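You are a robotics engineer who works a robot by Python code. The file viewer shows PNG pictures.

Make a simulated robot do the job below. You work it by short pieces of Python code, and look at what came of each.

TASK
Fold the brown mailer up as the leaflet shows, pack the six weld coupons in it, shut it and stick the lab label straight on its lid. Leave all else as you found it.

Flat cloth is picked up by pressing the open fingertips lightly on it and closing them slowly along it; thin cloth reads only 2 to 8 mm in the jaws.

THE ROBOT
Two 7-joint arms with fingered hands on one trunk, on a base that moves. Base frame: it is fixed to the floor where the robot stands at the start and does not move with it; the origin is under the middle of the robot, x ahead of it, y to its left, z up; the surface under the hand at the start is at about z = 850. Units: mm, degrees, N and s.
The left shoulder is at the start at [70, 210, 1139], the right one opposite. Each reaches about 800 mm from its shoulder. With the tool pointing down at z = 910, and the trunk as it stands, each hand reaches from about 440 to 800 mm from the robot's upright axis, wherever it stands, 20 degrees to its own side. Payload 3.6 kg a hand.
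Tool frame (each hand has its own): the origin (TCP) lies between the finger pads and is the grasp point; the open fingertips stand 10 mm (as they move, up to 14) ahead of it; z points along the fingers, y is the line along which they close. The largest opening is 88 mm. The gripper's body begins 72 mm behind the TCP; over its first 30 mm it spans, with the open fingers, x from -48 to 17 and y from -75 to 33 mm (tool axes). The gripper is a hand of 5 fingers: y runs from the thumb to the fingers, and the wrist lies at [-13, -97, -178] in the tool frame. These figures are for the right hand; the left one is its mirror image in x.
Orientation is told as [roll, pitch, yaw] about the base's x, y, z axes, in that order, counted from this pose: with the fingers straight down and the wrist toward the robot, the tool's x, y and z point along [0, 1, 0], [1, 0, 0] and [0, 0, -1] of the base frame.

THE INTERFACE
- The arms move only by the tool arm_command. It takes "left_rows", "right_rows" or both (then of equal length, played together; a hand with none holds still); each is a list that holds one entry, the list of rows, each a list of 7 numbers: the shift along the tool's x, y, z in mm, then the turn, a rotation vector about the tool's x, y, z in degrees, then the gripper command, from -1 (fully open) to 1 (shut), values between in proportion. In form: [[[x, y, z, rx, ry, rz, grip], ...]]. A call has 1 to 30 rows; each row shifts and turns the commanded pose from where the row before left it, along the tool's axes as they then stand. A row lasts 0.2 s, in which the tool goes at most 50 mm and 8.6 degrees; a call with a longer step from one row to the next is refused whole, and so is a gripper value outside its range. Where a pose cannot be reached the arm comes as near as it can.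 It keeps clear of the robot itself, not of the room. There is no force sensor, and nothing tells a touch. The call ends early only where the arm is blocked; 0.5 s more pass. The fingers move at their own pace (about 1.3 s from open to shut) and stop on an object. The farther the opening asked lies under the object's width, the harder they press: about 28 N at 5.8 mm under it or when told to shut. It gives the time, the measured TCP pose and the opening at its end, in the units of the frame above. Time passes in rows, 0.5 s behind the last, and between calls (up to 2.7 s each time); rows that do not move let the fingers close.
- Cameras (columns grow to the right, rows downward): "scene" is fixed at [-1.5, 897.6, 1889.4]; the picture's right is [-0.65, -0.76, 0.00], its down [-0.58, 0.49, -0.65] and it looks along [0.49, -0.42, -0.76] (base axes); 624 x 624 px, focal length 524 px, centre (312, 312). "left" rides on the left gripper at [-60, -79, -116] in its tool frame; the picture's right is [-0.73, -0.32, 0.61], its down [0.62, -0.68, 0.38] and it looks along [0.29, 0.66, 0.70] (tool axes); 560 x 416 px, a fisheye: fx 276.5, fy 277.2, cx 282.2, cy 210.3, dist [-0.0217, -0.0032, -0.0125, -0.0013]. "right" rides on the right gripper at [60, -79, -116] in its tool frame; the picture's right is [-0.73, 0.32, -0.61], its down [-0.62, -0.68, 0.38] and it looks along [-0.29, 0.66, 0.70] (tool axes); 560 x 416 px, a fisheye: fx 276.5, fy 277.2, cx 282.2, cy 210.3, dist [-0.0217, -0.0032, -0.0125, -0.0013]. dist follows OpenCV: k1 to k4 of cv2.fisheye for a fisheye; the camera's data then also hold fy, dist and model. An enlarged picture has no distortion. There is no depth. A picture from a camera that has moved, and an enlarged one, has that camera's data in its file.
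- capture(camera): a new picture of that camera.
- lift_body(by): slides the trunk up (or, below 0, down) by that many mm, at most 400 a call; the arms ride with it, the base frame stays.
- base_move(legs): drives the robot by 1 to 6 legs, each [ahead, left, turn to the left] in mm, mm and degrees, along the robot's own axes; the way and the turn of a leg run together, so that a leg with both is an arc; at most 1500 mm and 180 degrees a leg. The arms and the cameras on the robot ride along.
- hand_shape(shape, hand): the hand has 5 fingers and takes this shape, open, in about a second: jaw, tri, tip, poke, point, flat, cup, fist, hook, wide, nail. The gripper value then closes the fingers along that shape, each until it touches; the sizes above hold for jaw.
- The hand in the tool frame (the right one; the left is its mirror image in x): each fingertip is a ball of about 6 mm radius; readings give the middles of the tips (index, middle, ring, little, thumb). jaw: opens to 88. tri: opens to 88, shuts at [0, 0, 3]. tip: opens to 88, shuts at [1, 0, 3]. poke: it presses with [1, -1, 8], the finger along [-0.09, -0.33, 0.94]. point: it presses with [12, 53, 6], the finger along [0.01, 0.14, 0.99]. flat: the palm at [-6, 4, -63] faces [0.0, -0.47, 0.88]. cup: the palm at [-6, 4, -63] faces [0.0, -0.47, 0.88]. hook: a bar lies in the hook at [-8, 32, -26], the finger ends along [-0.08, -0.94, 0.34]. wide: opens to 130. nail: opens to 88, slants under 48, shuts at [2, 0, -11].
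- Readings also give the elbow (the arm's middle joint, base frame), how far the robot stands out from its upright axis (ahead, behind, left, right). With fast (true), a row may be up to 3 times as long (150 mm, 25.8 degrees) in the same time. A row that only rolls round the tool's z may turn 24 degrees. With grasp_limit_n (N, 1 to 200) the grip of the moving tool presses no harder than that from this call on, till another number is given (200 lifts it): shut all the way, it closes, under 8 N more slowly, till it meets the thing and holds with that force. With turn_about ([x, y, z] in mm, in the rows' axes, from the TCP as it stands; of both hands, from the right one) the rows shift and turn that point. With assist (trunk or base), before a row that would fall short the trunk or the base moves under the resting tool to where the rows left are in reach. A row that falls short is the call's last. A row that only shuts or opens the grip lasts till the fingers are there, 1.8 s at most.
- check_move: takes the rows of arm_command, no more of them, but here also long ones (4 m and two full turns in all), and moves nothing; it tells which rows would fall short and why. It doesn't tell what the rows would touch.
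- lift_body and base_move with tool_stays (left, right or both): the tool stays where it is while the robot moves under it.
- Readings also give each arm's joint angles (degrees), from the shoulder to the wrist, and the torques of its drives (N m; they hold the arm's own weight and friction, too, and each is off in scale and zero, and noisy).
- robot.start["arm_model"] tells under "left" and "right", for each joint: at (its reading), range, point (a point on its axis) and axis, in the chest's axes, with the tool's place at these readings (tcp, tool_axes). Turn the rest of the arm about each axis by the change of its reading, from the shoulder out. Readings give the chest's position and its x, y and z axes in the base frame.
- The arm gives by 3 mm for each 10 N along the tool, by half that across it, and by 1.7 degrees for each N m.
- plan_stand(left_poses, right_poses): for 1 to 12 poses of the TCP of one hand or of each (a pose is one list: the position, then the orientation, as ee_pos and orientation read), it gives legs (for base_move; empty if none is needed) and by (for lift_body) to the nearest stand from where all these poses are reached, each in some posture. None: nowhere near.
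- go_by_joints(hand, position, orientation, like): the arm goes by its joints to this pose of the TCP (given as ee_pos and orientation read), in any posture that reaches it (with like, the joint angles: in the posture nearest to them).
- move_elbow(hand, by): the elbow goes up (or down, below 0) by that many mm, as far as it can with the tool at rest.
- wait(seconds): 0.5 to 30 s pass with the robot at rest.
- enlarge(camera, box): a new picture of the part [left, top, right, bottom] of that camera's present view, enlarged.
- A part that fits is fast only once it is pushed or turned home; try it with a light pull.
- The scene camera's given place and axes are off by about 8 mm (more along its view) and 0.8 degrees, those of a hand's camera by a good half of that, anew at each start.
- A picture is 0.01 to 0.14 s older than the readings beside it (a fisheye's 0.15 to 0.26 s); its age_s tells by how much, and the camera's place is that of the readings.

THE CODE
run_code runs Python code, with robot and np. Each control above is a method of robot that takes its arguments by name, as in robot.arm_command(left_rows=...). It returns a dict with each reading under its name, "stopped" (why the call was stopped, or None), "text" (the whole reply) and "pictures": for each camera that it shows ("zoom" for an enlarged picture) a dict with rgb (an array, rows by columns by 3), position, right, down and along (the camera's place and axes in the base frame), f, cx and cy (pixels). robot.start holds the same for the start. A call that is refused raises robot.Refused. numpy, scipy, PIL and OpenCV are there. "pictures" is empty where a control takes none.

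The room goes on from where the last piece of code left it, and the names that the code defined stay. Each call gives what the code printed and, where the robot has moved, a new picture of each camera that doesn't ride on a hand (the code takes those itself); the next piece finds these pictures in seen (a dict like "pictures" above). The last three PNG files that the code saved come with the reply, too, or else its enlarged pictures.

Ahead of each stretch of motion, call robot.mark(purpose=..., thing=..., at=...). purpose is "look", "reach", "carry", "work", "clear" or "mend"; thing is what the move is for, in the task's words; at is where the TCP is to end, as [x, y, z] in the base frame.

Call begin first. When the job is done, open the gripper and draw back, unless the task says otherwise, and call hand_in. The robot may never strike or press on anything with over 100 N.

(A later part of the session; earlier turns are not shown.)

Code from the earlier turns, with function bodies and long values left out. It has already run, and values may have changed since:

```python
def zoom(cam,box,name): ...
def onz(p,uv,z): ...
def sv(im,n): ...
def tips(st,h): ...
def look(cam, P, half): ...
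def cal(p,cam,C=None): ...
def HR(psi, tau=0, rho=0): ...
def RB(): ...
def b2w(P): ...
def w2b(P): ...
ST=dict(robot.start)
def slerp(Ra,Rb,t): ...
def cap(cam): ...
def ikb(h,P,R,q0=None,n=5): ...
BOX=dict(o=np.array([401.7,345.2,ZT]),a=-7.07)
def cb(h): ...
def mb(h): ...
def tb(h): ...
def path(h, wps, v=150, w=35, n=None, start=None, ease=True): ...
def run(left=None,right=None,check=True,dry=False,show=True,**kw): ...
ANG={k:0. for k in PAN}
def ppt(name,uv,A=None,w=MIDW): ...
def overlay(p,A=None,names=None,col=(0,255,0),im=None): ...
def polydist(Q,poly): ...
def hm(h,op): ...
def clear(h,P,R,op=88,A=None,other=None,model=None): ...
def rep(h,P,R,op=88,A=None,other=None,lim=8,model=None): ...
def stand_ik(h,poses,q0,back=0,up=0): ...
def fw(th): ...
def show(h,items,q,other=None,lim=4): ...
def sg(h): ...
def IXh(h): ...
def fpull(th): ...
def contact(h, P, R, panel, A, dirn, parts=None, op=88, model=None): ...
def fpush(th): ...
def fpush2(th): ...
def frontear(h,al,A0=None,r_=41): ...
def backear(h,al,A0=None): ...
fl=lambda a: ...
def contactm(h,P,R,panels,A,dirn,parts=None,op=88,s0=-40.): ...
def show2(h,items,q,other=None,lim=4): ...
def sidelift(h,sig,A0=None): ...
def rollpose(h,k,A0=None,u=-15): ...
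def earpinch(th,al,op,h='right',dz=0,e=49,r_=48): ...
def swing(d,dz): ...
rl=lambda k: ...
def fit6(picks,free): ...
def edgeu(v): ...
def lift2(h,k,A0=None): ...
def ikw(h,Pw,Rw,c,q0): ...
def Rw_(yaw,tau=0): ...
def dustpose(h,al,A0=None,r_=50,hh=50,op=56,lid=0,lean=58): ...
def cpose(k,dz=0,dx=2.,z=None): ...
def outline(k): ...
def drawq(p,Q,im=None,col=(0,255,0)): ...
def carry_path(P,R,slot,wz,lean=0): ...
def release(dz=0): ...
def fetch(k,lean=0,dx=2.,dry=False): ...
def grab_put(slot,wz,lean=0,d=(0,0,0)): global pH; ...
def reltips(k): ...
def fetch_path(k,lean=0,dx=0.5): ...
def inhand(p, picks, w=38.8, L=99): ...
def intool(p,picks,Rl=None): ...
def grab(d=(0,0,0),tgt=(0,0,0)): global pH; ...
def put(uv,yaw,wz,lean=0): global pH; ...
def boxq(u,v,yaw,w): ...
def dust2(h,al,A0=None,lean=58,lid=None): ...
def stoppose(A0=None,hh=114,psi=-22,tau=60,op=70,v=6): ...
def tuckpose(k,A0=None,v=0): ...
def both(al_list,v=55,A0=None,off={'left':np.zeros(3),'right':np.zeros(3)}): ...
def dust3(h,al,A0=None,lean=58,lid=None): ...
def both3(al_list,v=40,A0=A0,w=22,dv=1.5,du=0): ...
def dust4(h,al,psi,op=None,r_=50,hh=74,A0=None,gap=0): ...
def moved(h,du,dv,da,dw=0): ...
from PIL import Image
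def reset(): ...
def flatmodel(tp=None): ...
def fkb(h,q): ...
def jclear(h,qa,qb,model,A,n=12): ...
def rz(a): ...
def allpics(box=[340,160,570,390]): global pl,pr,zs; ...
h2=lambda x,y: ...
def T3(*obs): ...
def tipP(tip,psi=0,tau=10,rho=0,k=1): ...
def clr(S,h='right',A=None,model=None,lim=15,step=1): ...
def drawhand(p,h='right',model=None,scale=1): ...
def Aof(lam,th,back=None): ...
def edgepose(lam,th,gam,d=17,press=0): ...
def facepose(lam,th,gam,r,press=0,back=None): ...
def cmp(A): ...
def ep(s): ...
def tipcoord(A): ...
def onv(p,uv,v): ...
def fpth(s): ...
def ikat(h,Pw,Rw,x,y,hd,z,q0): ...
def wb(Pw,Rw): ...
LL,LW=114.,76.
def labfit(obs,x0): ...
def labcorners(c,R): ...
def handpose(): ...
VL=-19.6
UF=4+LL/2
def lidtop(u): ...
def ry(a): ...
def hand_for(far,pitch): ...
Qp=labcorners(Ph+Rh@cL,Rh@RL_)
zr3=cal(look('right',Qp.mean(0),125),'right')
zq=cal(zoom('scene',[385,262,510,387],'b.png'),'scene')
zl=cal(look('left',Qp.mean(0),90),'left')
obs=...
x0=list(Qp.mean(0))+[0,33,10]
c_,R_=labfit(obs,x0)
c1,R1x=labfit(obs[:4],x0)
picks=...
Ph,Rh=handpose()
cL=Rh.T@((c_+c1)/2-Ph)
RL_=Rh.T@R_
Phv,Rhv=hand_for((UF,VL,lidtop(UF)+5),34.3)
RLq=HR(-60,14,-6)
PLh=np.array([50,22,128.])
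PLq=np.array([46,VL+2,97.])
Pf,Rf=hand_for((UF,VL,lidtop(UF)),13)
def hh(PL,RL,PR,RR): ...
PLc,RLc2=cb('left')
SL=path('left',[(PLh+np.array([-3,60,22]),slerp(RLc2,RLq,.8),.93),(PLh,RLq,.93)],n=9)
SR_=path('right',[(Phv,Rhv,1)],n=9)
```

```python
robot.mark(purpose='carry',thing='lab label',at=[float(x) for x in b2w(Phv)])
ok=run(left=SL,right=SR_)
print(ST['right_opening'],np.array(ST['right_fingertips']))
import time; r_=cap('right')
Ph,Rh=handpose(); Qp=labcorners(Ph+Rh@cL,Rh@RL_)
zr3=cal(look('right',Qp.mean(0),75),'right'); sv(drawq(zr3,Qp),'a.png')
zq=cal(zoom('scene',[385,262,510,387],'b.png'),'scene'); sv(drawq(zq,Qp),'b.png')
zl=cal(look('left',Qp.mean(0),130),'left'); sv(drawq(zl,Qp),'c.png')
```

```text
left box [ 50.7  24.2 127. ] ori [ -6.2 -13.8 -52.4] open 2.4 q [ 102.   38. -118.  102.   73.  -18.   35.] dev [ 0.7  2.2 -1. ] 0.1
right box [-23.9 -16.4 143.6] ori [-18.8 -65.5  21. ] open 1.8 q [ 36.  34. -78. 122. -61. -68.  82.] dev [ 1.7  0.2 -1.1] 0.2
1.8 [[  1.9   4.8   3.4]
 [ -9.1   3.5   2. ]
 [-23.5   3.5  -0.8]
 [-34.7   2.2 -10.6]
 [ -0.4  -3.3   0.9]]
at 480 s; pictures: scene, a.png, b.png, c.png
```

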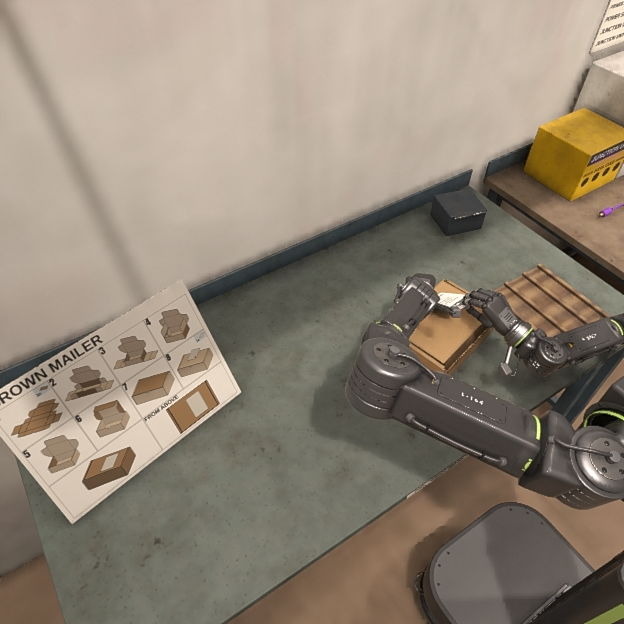

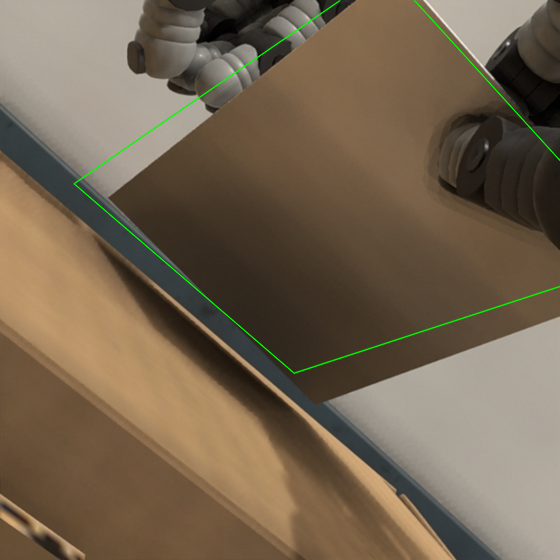

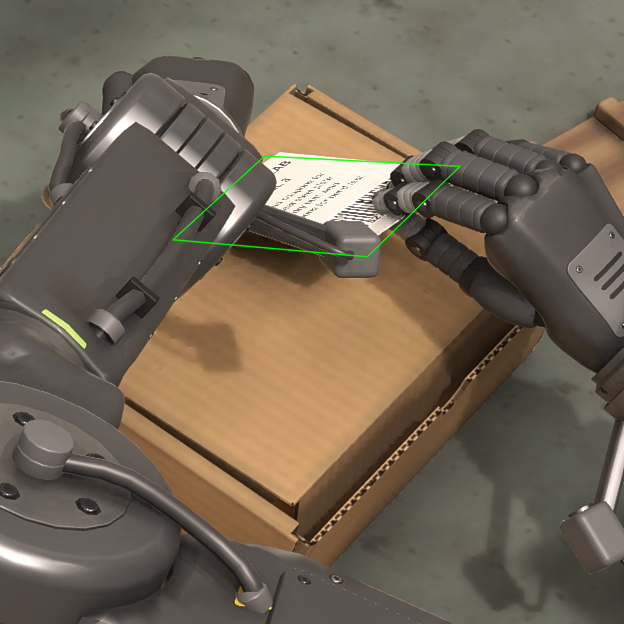

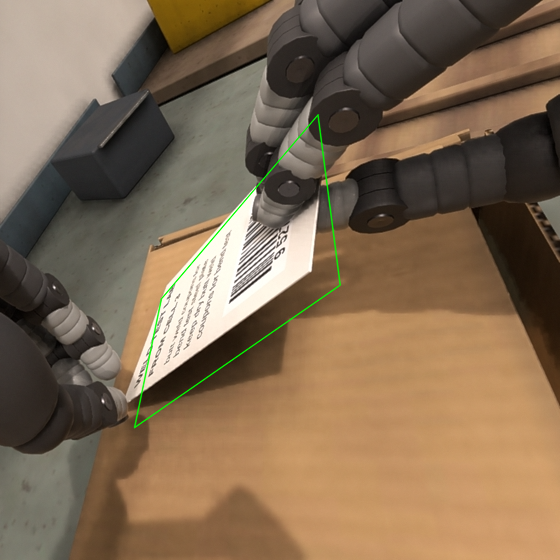

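```python
zr4=cal(look('right',Qp.mean(0),125),'right'); Image.fromarray(zr4['rgb']).save('a.png')
zl4=cal(look('left',Qp.mean(0),130),'left'); Image.fromarray(zl4['rgb']).save('c.png')
obs=[(zr3,'FL',(109,198)),(zr3,'FR',(317,404)),(zl,'NL',(311,272)),(zl,'FL',(127,402)),(zq,'FR',(283,152))]
c_,R_=labfit(obs,list(Qp.mean(0))+[0,34,2]); print(np.array([w2b(q) for q in labcorners(c_,R_)]))
print('tips in label frame',(tips(ST,'right')-c_)@R_)
```

```text
centre [427.3 116.6 968.5] rpy [ 3.8 34.3  1.6] res mm [ 1.3  0.3  0.5  0.2 -0.1  0.1  0.2  1.4 -0.5  0.3]
[[-26.5  15.8 152.7]
 [-35.3 -59.6 148.5]
 [ 58.6 -66.9  84.3]
 [ 67.4   8.4  88.4]]
tips in label frame [[-45.2   8.7   2.4]
 [-46.8  -2.3   3. ]
 [-50.2 -16.4   5.3]
 [-60.  -27.6   4.3]
 [-46.2   4.8  -5.5]]
at 480 s; pictures: a.png, c.png
```

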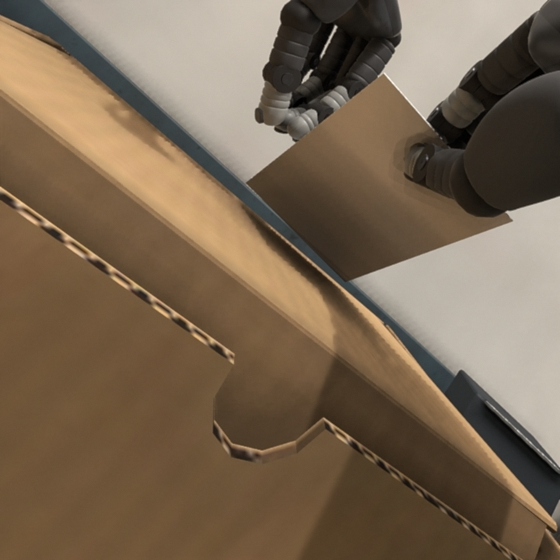

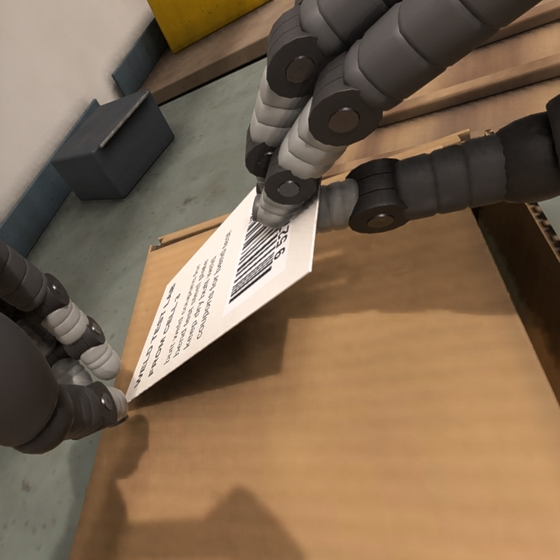

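```python
obs=[(zr4,'FL',(247,182)),(zr4,'FR',(347,281)),(zr4,'NL',(384,74)),(zr4,'NR',(512,221)),(zl,'NL',(311,272)),(zl,'FL',(127,402)),(zq,'FR',(283,152))]
c_,R_=labfit(obs,list(Qp.mean(0))+[0,34,2])
Ph,Rh=handpose(); cL=Rh.T@(c_-Ph); RL_=Rh.T@R_
PIN=np.array([-46,3,0.]); pin_t=cL+RL_@PIN
P0h,Rhv=hand_for((UF,VL,lidtop(UF)+3),34.3)
def arc(phi,far=None,Rh=None):
    far=np.array((UF,VL,lidtop(UF)+.5) if far is None else far,float); Rh=Rhv if Rh is None else Rh
    return far+ry(phi)@(PIN-np.array([LL/2,0,0]))-Rh@pin_t,Rh
Pc,Rc=cb('right'); dv=mb('right')[0]-Pc; print(dv)
S=path('right',[(P0h-dv*.5,Rhv,1)],n=4)+[(arc(p)[0]-dv*.5,Rhv,1) for p in (33.5,31,28,25.5,24)]
print([s[0].round() for s in S], rep('right',*arc(13),op=0,lim=12))
robot.mark(purpose='carry',thing='lab label',at=[float(x) for x in b2w(S[-1][0])])
ok=run(right=S)
print(ST['right_opening'],np.array(ST['right_fingertips']))
r_=cap('right')
Qt=np.array([b2w(x) for x in labcorners(np.array([UF,VL,lidtop(UF)+.5])-ry(24)@np.array([LL/2,0,0]),ry(24))])
def labpics(Qt,hr=125,hl=130):
    global zr4,zq,zl
    zr4=cal(look('right',Qt.mean(0),hr),'right'); sv(drawq(zr4,Qt),'a.png')
    zq=cal(zoom('scene',[385,262,510,387],'b.png'),'scene'); sv(drawq(zq,Qt),'b.png')
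    zl=cal(look('left',Qt.mean(0),hl),'left'); sv(drawq(zl,Qt),'c.png')
labpics(Qt)
```

```text
centre [427.2 116.6 968.6] rpy [ 3.9 33.9  1.5] res mm [ 1.2  0.4 -0.1  0.3  0.3  0.  -0.  -0.4  0.3  0.2 -0.2  1.1 -0.4  0. ]
[ 1.7  0.2 -1.1]
[array([-26., -16., 144.]), array([-27., -15., 143.]), array([-27., -14., 143.]), array([-27., -14., 142.]), array([-28., -14., 138.]), array([-31., -14., 135.]), array([-33., -14., 130.]), array([-35., -14., 126.]), array([-36., -14., 123.])] front:thM+7,thB+9 | lid:thM+1,thT+2 | tuck:thM+2,thT+3
left box [ 50.9  24.3 127.2] ori [ -6.2 -13.9 -52.4] open 2.4 q [ 102.   38. -118.  102.   73.  -18.   35.] dev [ 0.9  2.3 -0.8] 0.0
right box [-33.6 -14.4 121.9] ori [-25.2 -64.   33.4] open 1.3 q [ 35.  38. -80. 122. -64. -61.  86.] dev [ 2.9 -0.5 -1.6] 0.2
1.3 [[  6.9   3.8   2.4]
 [ -9.1   3.5   2. ]
 [-22.6   3.4  -1. ]
 [-34.7   2.2 -10.6]
 [  1.4  -3.8   0.5]]
at 483 s; pictures: scene, a.png, b.png, c.png
```

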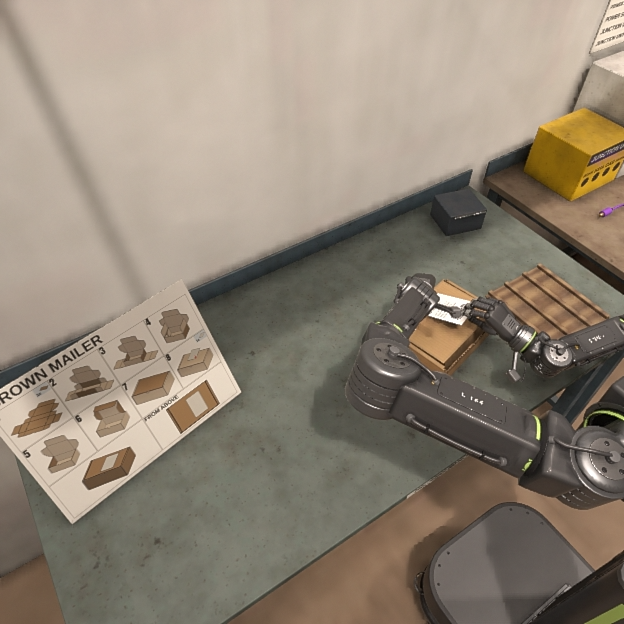

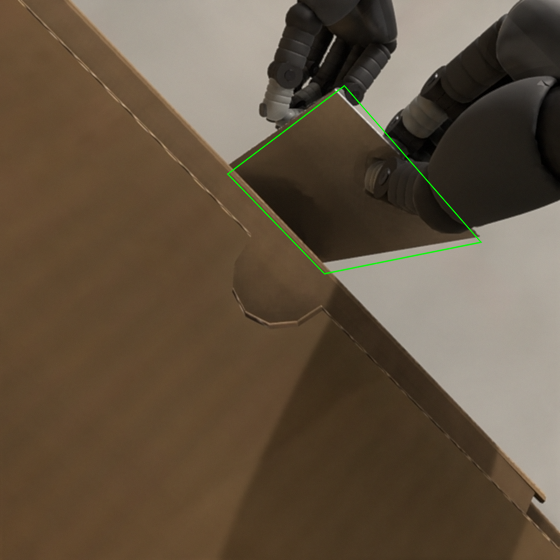

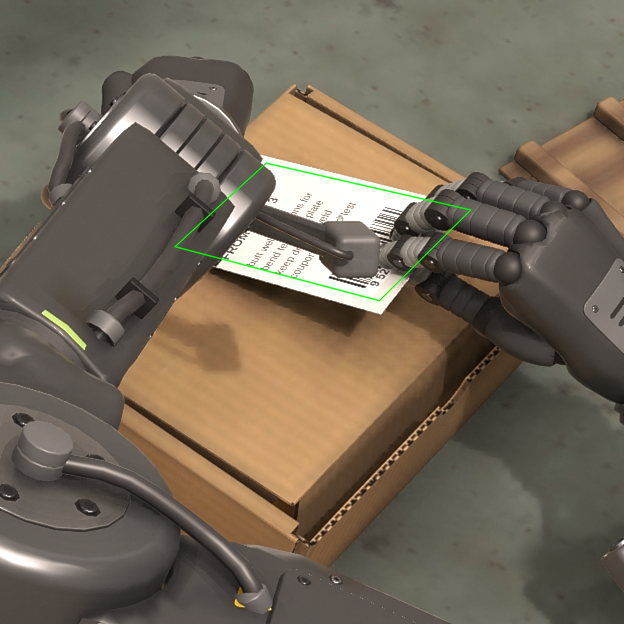

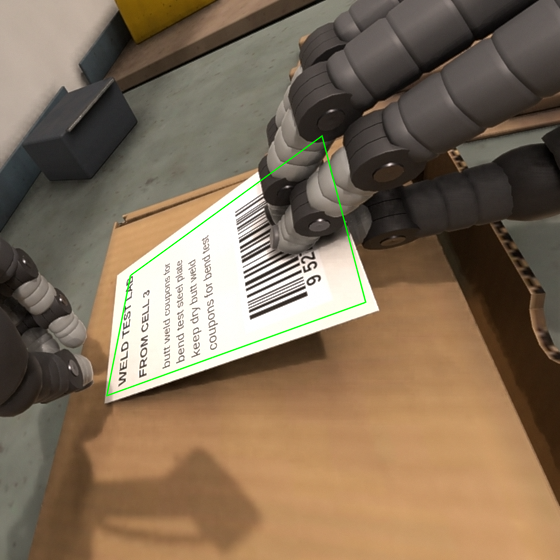

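```python
obs=[(zl,'FL',(105,402)),(zl,'FR',(117,276)),(zl,'NL',(378,310)),(zr4,'NL',(335,90)),(zr4,'NR',(478,236)),(zq,'NL',(383,313))]
c_,R_=labfit(obs,list(Qt.mean(0))+[0,24,6]); print(np.array([w2b(q) for q in labcorners(c_,R_)]))
print('tips in label frame',(tips(ST,'right')-c_)@R_)
for uv in ((105,402),(117,276)): print('label far',w2b(onz(zl,uv,931.5)))
for uv in ((116,223),(88,330),(30,540)): print('hinge',w2b(onz(zl,uv,930.7)))
pl=cal(cap('left'),'left'); im=overlay(pl,ANG,['lid','front']); im=im if not isinstance(im,np.ndarray) else Image.fromarray(im); im.resize((1120,832),Image.LANCZOS).save('pl.png')
```

```text
centre [420.4 124.3 956.5] rpy [-4.7 21.2  7.9] res mm [-0.1  0.4  0.1 -0.2  0.8  0.7  0.4  0.5  0.2  0.1 -0.8 -1.3]
[[-45.6  18.9 124.2]
 [-40.8 -56.7 130. ]
 [ 65.4 -53.2  88.8]
 [ 60.7  22.4  83. ]]
tips in label frame [[-43.3  11.5   2. ]
 [-44.1  -4.4   3.4]
 [-47.5 -17.8   4.9]
 [-57.5 -29.6   5.4]
 [-45.7   5.3  -4.9]]
label far [61.7 21.3 81.5]
label far [ 71.2 -60.5  81.5]
hinge [  83.1 -114.8   80.7]
hinge [ 83.9 -23.4  80.7]
hinge [86.4 82.1 80.7]
at 483 s; pictures: pl.png
```

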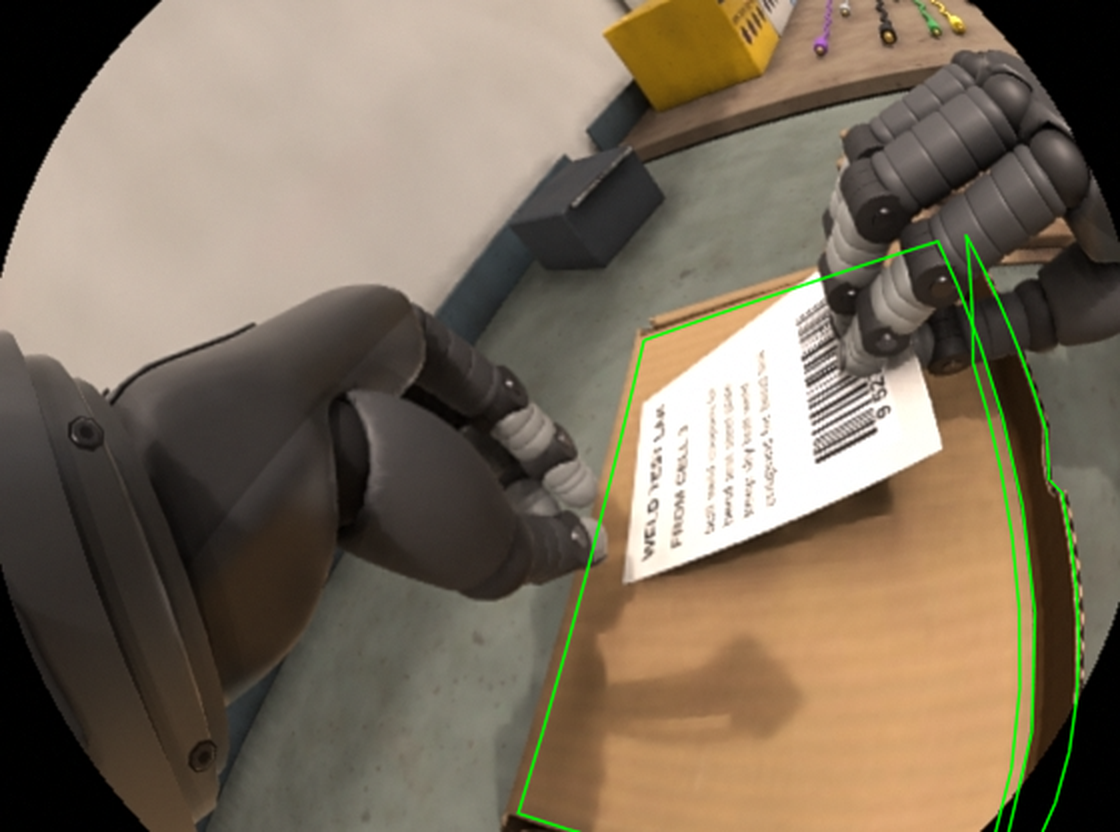

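```python
Pc,Rc=cb('right'); dv=mb('right')[0]-Pc; print(dv)
def rx(a):
    a=np.radians(a);return np.array([[1,0,0],[0,np.cos(a),-np.sin(a)],[0,np.sin(a),np.cos(a)]])
Rend=ry(2)@rx(4)@Rc
Pend=np.array([-39.6,-13.6,104.5])-dv*.7
print(rep('right',Pend+dv*.7,Rend,op=0,lim=25))
SR_=path('right',[(Pc+(Pend-Pc)*np.array([.6,.5,.5]),slerp(Rc,Rend,.5),1),(Pend,Rend,1)],n=7)
RLq=HR(-60,4,-3); PLq=np.array([43,VL,107.])
SL=path('left',[(PLq+np.array([2,10,14]),RLq,.93),(PLq,RLq,.93)],n=7)
print(hh(PLq,RLq,Pend,Rend))
robot.mark(purpose='carry',thing='lab label',at=[float(x) for x in b2w(Pend)])
ok=run(left=SL,right=SR_)
print(ST['right_opening'],np.array(ST['right_fingertips']),tb('left'))
r_=cap('right')
Qt=np.array([b2w(x) for x in labcorners(np.array([UF,VL,lidtop(UF)+.5])-ry(12)@np.array([LL/2,0,0]),ry(12))])
labpics(Qt)
```

```text
[ 2.9 -0.5 -1.6]
front:thM+9,thB+10,thT+22 | lid:thM+2,thT+2,thB+14,idxT+16 | tuck:thM+2,thT+5,thB+15
('thM', 'idxT', np.float64(58.0))
left box [ 43.7 -19.  108.1] ori [ -2.9  -4.1 -53.5] open 2.4 q [ 103.   25. -119.   94.   80.  -27.   33.] dev [0.7 0.6 1.1] 0.3
right box [-39.6 -12.8 104.7] ori [-15.3 -63.6  24.4] open 0.2 q [ 32.  38. -80. 121. -65. -61.  90.] dev [ 2.1  0.4 -0.9] 0.2
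0.2 [[  5.6   4.8   2.9]
 [ -9.2   4.3   3.4]
 [-22.6   3.4  -1. ]
 [-34.7   2.2 -10.6]
 [  1.3  -4.6   1.7]] [[ 42.2 -27.5 106.2]
 [ 55.1 -21.1 105.2]
 [ 67.4 -13.9 106.5]
 [ 78.5  -9.4 116.9]
 [ 39.3 -12.4 104.8]]
at 485 s; pictures: scene, a.png, b.png, c.png
```

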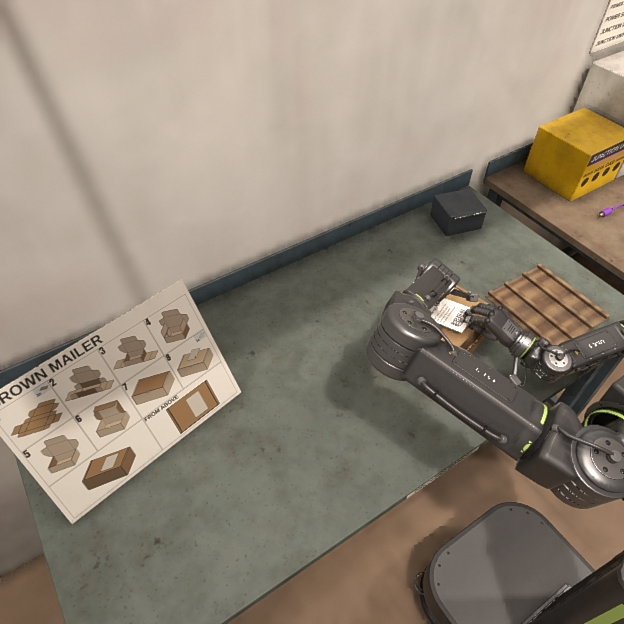

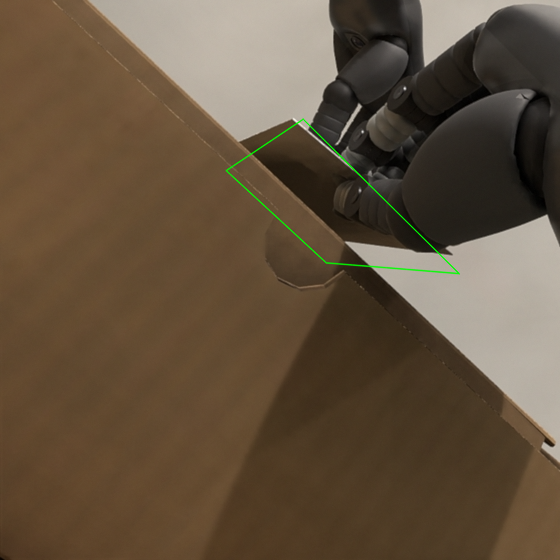

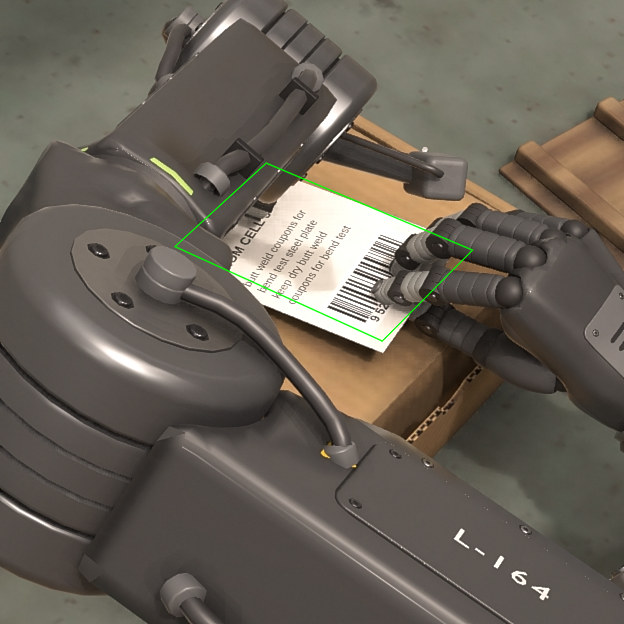

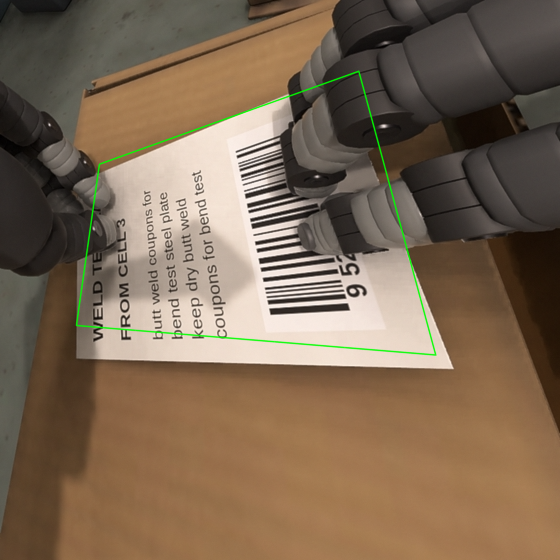

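```python
obs=[(zl,'FL',(76,358)),(zl,'NL',(453,368)),(zr4,'NL',(293,120)),(zr4,'NR',(452,253)),(zq,'NL',(384,352))]
c_,R_=labfit(obs,list(Qt.mean(0))+[0,12,8]); Qf=labcorners(c_,R_); print(np.array([w2b(q) for q in Qf]))
print('tips in label frame',(tips(ST,'right')-c_)@R_)
sv(drawq(zl,Qf),'c.png')
for uv in ((86,92),(40,330),(3,530)): print('hinge',w2b(onz(zl,uv,930.7)))
for uv in ((100,84),(330,8)): print('right lid edge',w2b(onz(zl,uv,932)))
```

```text
centre [417.  128.9 946.4] rpy [-6.4 10.3 11.1] res mm [ 0.   0.2  0.2  0.3  0.1  0.5  0.5  0.2 -0.5 -0.5]
[[-52.9  20.4 102.4]
 [-44.8 -54.7 110.8]
 [ 67.  -44.9  90.4]
 [ 58.8  30.2  82.1]]
tips in label frame [[-42.9   9.    4.1]
 [-43.   -5.8   3.5]
 [-47.9 -19.    3.8]
 [-57.8 -30.9   5.3]
 [-46.7   4.8  -4.7]]
hinge [  80.3 -112.1   80.7]
hinge [82.  21.7 80.7]
hinge [82.1 87.7 80.7]
right lid edge [  69.2 -113.4   82. ]
right lid edge [ -48.1 -112.    82. ]
at 485 s; pictures: c.png
```

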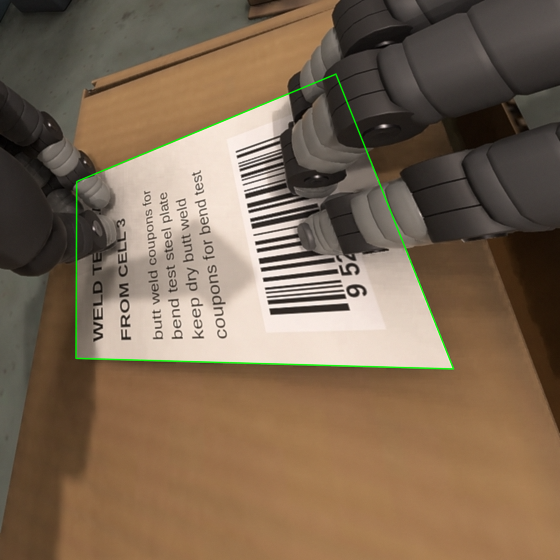

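```python
Pc,Rc=cb('right')
R2_=rz(-5.8)@rx(5.5)@Rc; P2_=Pc+np.array([0,-2,0])
SR_=path('right',[(P2_,R2_,1)],n=4)
PLq2=np.array([43,VL,95.])
SL=[(PLq+(PLq2-PLq)*s,RLq,.93) for s in (0,0,.1,.35,.65,.88,1)]
robot.mark(purpose='work',thing='lab label',at=[float(x) for x in b2w(PLq2)])
ok=run(left=SL,right=SR_)
print(ST['right_opening'],np.array(ST['right_fingertips']),tb('left'))
r_=cap('right')
Qt=np.array([b2w(x) for x in labcorners(np.array([UF,VL,lidtop(UF)+.5])-ry(11)@np.array([LL/2,0,0]),ry(11))])
labpics(Qt)
```

```text
left box [ 44.2 -19.4  96. ] ori [ -2.9  -4.2 -53.5] open 4.6 q [ 103.   24. -121.   93.   80.  -25.   34.] dev [1.2 0.2 1. ] 0.3
right box [-39.9 -14.7 105.5] ori [ -2.8 -64.9   7.8] open 0.2 q [ 30.  34. -78. 120. -66. -67.  92.] dev [ 1.8  0.6 -0.1] 0.3
0.2 [[  5.6   4.8   2.9]
 [ -9.    4.7   3. ]
 [-22.5   4.8  -1.1]
 [-34.7   2.2 -10.6]
 [  1.1  -3.9   2.4]] [[ 42.7 -28.   94.1]
 [ 55.7 -21.5  93.1]
 [ 67.9 -14.3  94.4]
 [ 79.   -9.9 104.9]
 [ 40.7 -13.5  93.3]]
at 487 s; pictures: scene, a.png, b.png, c.png
```

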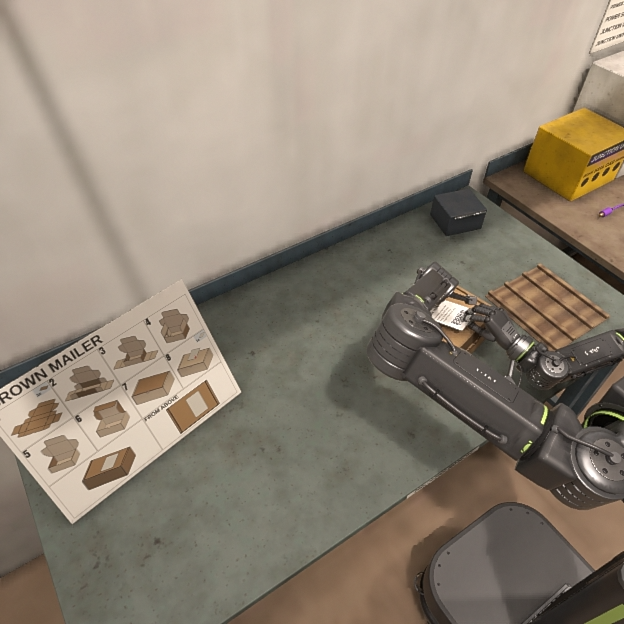

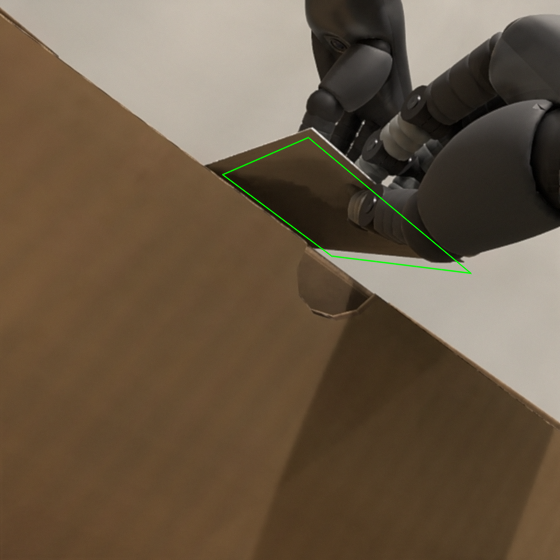

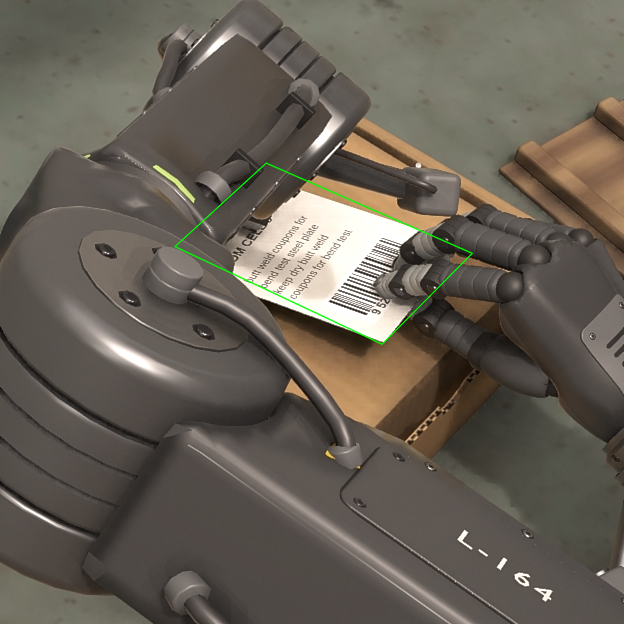

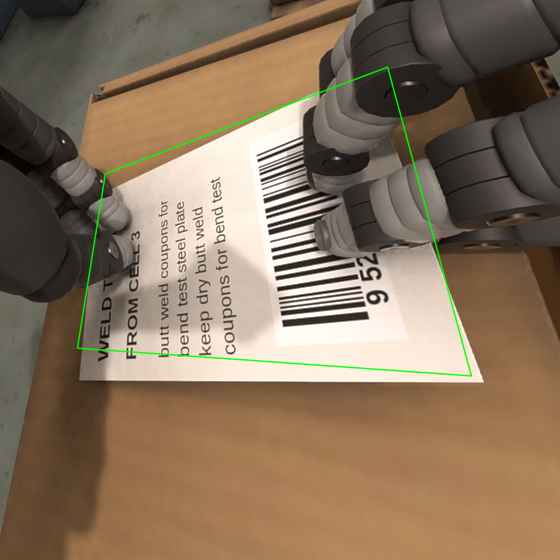

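```python
obs=[(zl,'FL',(79,380)),(zl,'NL',(483,381)),(zr4,'NL',(311,129)),(zr4,'NR',(463,261)),(zq,'NL',(386,344))]
c_,R_=labfit(obs,list(Qt.mean(0))+[0,12,8]); Qf=labcorners(c_,R_); print(np.array([w2b(q) for q in Qf]))
print('R tips in label frame',(tips(ST,'right')-c_)@R_);print('L tips in label frame',(tips(ST,'left')-c_)@R_)
sv(drawq(zl,Qf),'c.png')
for uv in ((91,100),(42,345),(3,555)): print('hinge',w2b(onz(zl,uv,930.7)))
```

```text
centre [416.6 127.4 943.9] rpy [-0.3 12.6 11. ] res mm [-0.   0.1  0.2  0.   0.3  0.2  0.3  0.1 -0.6 -0.1]
[[-52.2  19.3 106.1]
 [-45.6 -56.4 106.5]
 [ 65.2 -46.8  81.6]
 [ 58.6  28.9  81.2]]
R tips in label frame [[-43.3   8.2   5.4]
 [-44.7  -6.4   5.1]
 [-50.  -19.4   6. ]
 [-61.1 -30.5   5.5]
 [-46.1   4.   -3. ]]
L tips in label frame [[ 34.  -17.4   7.7]
 [ 47.3 -12.1   9.7]
 [ 59.6  -6.   13.8]
 [ 68.4  -2.5  26.6]
 [ 33.4  -2.7   6.9]]
hinge [  81.2 -110.1   80.7]
hinge [81.1 18.4 80.7]
hinge [79.7 82.7 80.7]
at 487 s; pictures: c.png
```

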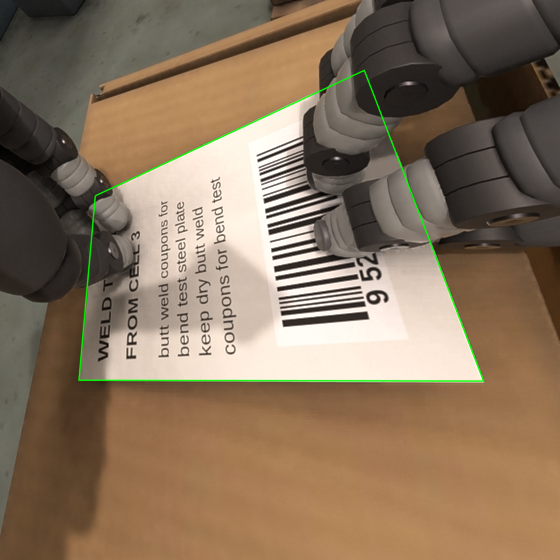

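```python
SL=[(PLq2+np.array([0,dv_,dw]),RLq,.93) for dv_,dw in ((0,-1),(-.5,-2),(-2.5,-2.2),(-5,-2.2),(-7.5,-2.2),(-9,-2.2))]
robot.mark(purpose='work',thing='lab label',at=[float(x) for x in b2w(SL[-1][0])])
ok=run(left=SL)
print(ST['right_opening'],np.array(ST['right_fingertips']),tb('left'))
r_=cap('right')
labpics(Qt)
```

```text
left box [ 44.9 -27.   97.4] ori [ -2.9  -3.9 -53.4] open 3.8 q [ 102.   23. -120.   92.   81.  -26.   34.] dev [1.9 1.6 4.6] 0.4
right box [-39.9 -14.4 105.4] ori [ -2.9 -65.    7.8] open 0.2 q [ 30.  34. -78. 120. -66. -67.  92.] dev [ 1.7  0.9 -0.2] 0.2
0.2 [[  6.7   1.7   3. ]
 [-10.3   4.1   2.5]
 [-22.9   3.7  -1.4]
 [-34.7   2.2 -10.6]
 [  0.   -4.4   2.2]] [[ 43.4 -35.6  95.4]
 [ 56.4 -29.1  94.5]
 [ 68.6 -21.9  95.7]
 [ 79.7 -17.4 106.2]
 [ 42.4 -17.5  94.1]]
at 489 s; pictures: scene, a.png, b.png, c.png
```

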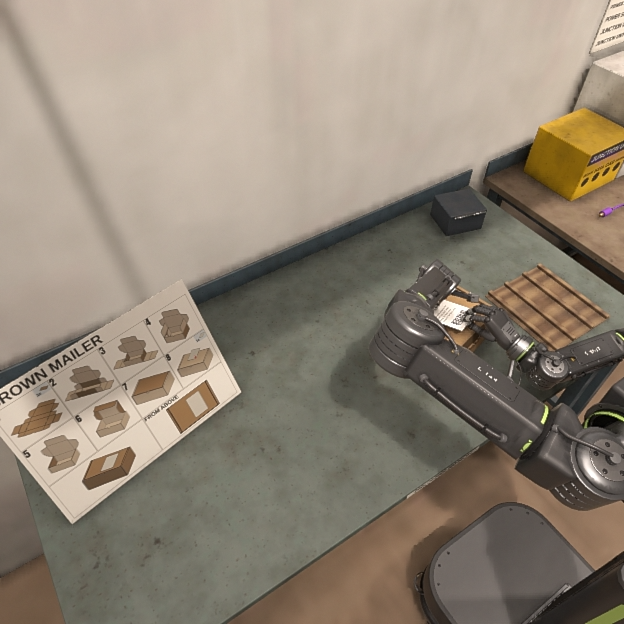

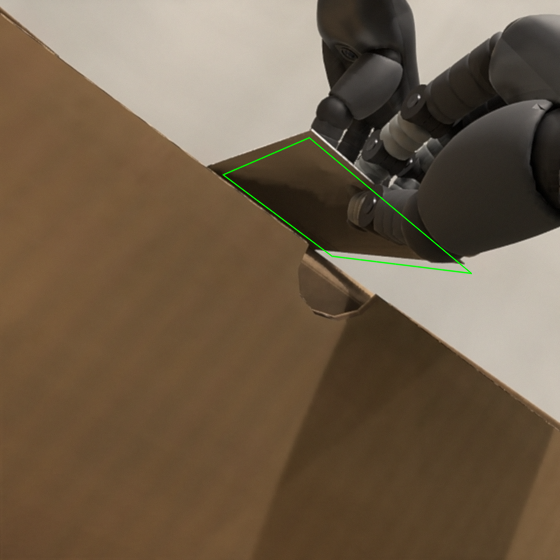

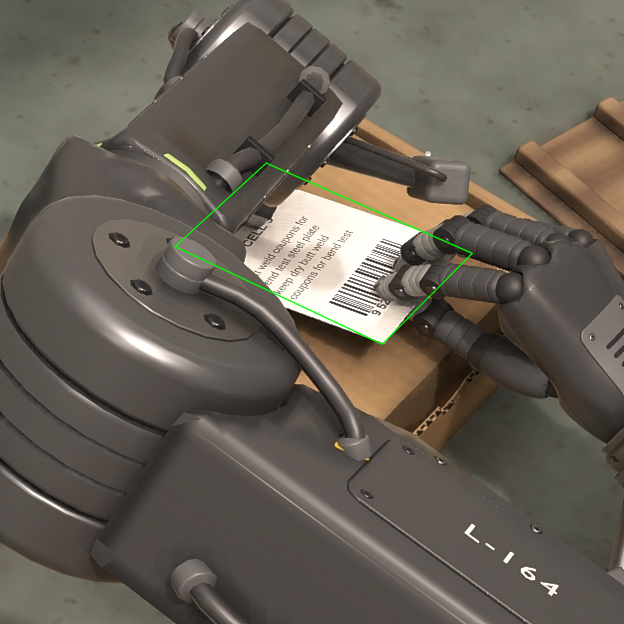

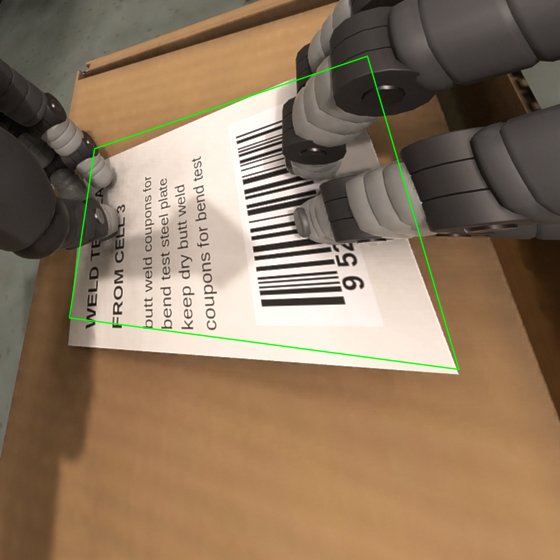

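```python
obs=[(zl,'FL',(69,346)),(zl,'NL',(459,374)),(zr4,'NL',(311,131)),(zr4,'NR',(465,263)),(zq,'NL',(388,345))]
c_,R_=labfit(obs,list(Qt.mean(0))+[0,12,8]); Qf=labcorners(c_,R_); print(np.array([w2b(q) for q in Qf]))
print('R tips in label frame',(tips(ST,'right')-c_)@R_);print('L tips in label frame',(tips(ST,'left')-c_)@R_)
hp=np.array([w2b(onz(zl,uv,930.7)) for uv in ((79,75),(33,280),(1,460))]);print(hp)
```

```text
centre [417.6 126.6 943.8] rpy [-0.7 12.2 10.8] res mm [ 0.  -0.2  1.4 -0.5  0.3  0.6 -0.5 -0.2 -2.2 -1. ]
[[-51.3  18.8 105.4]
 [-44.9 -57.  106.2]
 [ 66.1 -47.9  82.2]
 [ 59.7  27.9  81.4]]
R tips in label frame [[-44.6  10.3   2.5]
 [-46.2  -6.6   4.8]
 [-51.4 -18.8   5.1]
 [-61.8 -29.6   5.6]
 [-47.4   3.9  -3.3]]
L tips in label frame [[ 33.1 -24.    8.5]
 [ 46.4 -18.6  10.4]
 [ 58.7 -12.5  14.5]
 [ 67.6  -9.1  27.1]
 [ 33.8  -5.9   7.5]]
[[  82.6 -112.3   80.7]
 [  86.8    5.1   80.7]
 [  84.7   68.4   80.7]]
at 489 s; pictures: none, as the robot has not moved
```

```python
Pc,Rc=cb('right')
S=[(Pc+np.array([0,8.2*s,0]),Rc,1) for s in (.2,.5,.8,1)]
robot.mark(purpose='work',thing='lab label',at=[float(x) for x in b2w(S[-1][0])])
ok=run(right=S)
print(ST['right_opening'],np.array(ST['right_fingertips']),tb('left'))
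r_=cap('right')
VL2=-10.5
Qt=np.array([b2w(x) for x in labcorners(np.array([63,VL2,lidtop(UF)+.3])-ry(12.3)@np.array([LL/2,0,0]),ry(12.3))])
labpics(Qt)
```

```text
left box [ 45.1 -27.8  95.9] ori [ -2.9  -4.1 -53.5] open 4.2 q [ 102.   22. -120.   92.   80.  -26.   34.] dev [2.1 0.8 3.1] 0.3
right box [-39.5  -8.9 105.8] ori [ -2.9 -65.    7.8] open 0.2 q [ 30.  33. -78. 120. -66. -67.  91.] dev [ 2.1 -1.8  0.2] 0.2
0.2 [[  6.8   3.2   3.1]
 [ -9.9   3.9   2. ]
 [-22.9   3.7  -1.4]
 [-34.7   2.2 -10.6]
 [  0.   -4.4   2.2]] [[ 43.7 -36.4  94. ]
 [ 56.6 -29.9  93. ]
 [ 68.9 -22.7  94.3]
 [ 80.  -18.2 104.7]
 [ 41.5 -23.3  93.7]]
at 491 s; pictures: scene, a.png, b.png, c.png
```

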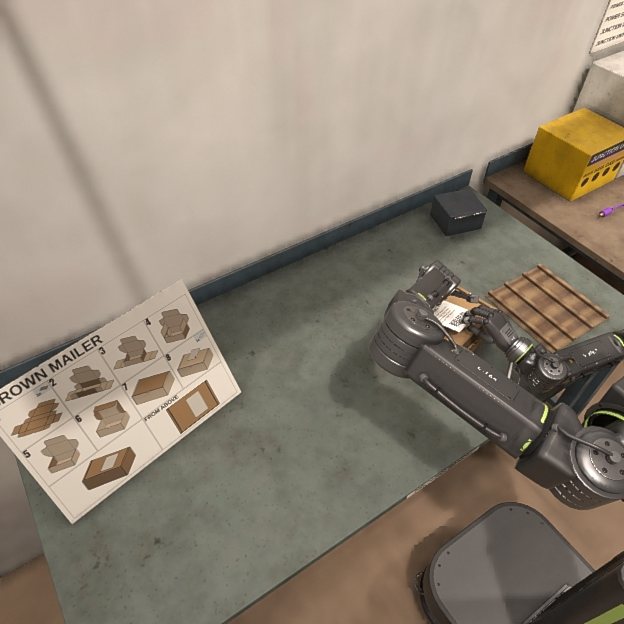

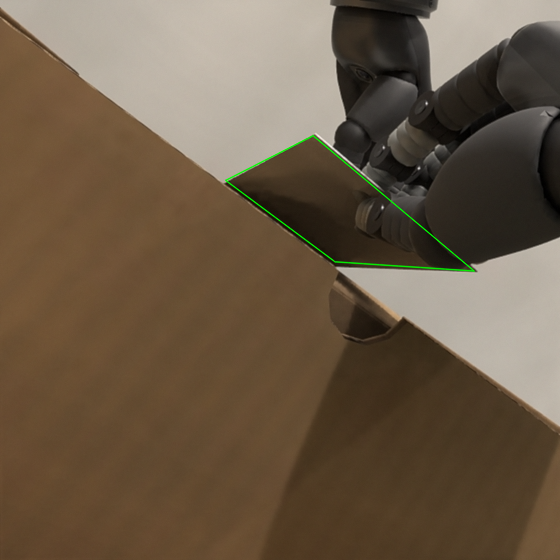

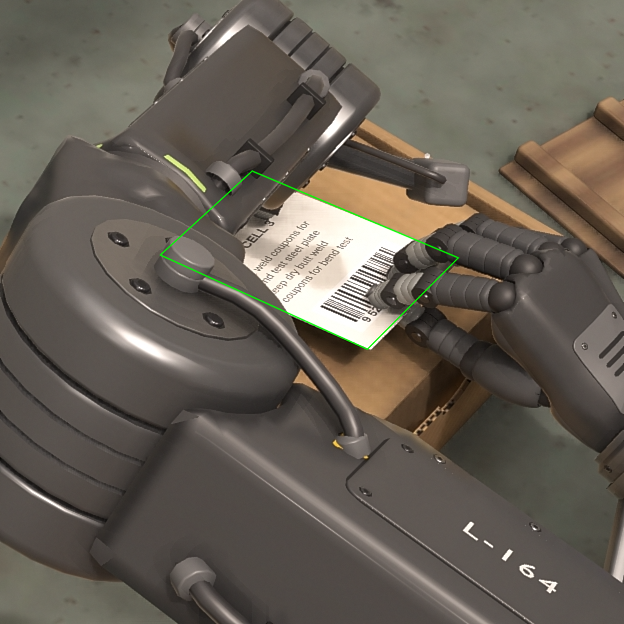

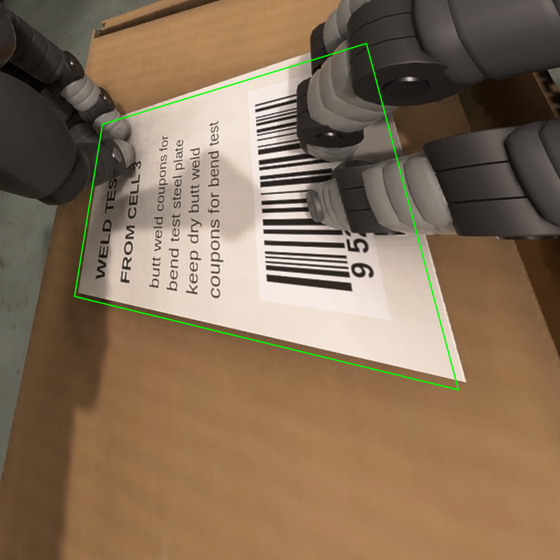

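```python
obs=[(zl,'FL',(78,293)),(zl,'NL',(466,381)),(zr4,'NL',(315,136)),(zr4,'NR',(477,271)),(zq,'NL',(371,348))]
c_,R_=labfit(obs,list(Qt.mean(0))+[0,12,6]); Qf=labcorners(c_,R_); print(np.array([w2b(q) for q in Qf]))
yaw_err=np.degrees(np.arctan2(R_[1,0],R_[0,0]))-BOX['a']; print('yaw err',yaw_err)
if abs(yaw_err)<1.8:
    Pc,Rc=cb('right'); PLc,RLc2=cb('left')
    SR_=[(Pc+np.array([du,0,dw]),Rc,g) for du,dw,g in ((0,0,1),(0,1,.9),(.5,3,.8),(1,5.5,.68),(1,7,.6),(0,7.5,.6),(-4,7.5,.6),(-10,7.5,.6),(-18,8,.6),(-28,10,.6),(-38,14,.6),(-46,18,.6))]
    SL=[(PLc+np.array([0,0,dw]),RLc2,.93) for dw in (-1.5,-2.5,-2.5,-2.5,-2.5,-2.5,-2.5,-3,-4,-5.5,-6.5,-7)]
    robot.mark(purpose='clear',thing='lab label',at=[float(x) for x in b2w(SR_[-1][0])])
    ok=run(left=SL,right=SR_)
    print(ST['right_opening'],tb('left'),tb('right'))
    r_=cap('right')
    Qt=np.array([b2w(x) for x in labcorners(np.array([63,VL2,lidtop(UF)+.3])-ry(2.4)@np.array([LL/2,0,0]),ry(2.4))])
    labpics(Qt)
```

```text
centre [416.2 129.4 944.1] rpy [-0.4 12.6  6.1] res mm [-0.   0.3 -0.5  0.6  0.8  0.5  0.7  0.3 -0.   0.3]
[[-49.4  26.3 106.3]
 [-49.3 -49.7 106.8]
 [ 62.  -49.7  82. ]
 [ 61.8  26.3  81.5]]
yaw err 0.0033670606035185457
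left box [ 43.  -26.   90.3] ori [ -2.9  -4.  -53.5] open 2.9 q [ 101.   22. -120.   92.   80.  -25.   34.] dev [0.  2.6 4.5] 0.2
right box [-84.9  -5.8 124.7] ori [ -3.  -64.9   7.7] open 17.5 q [ 21.  35. -74. 129. -70. -67.  84.] dev [2.7 1.3 1.1] 0.1
17.5 [[ 41.5 -34.6  88.3]
 [ 54.5 -28.1  87.4]
 [ 66.7 -21.   88.7]
 [ 77.8 -16.5  99.1]
 [ 37.5 -18.6  86.7]] [[-75.8   0.  136.9]
 [-76.7 -16.1 136.4]
 [-78.8 -28.6 138.3]
 [-87.1 -41.7 145.1]
 [-89.3  -6.2 110.5]]
at 495 s; pictures: scene, a.png, b.png, c.png
```

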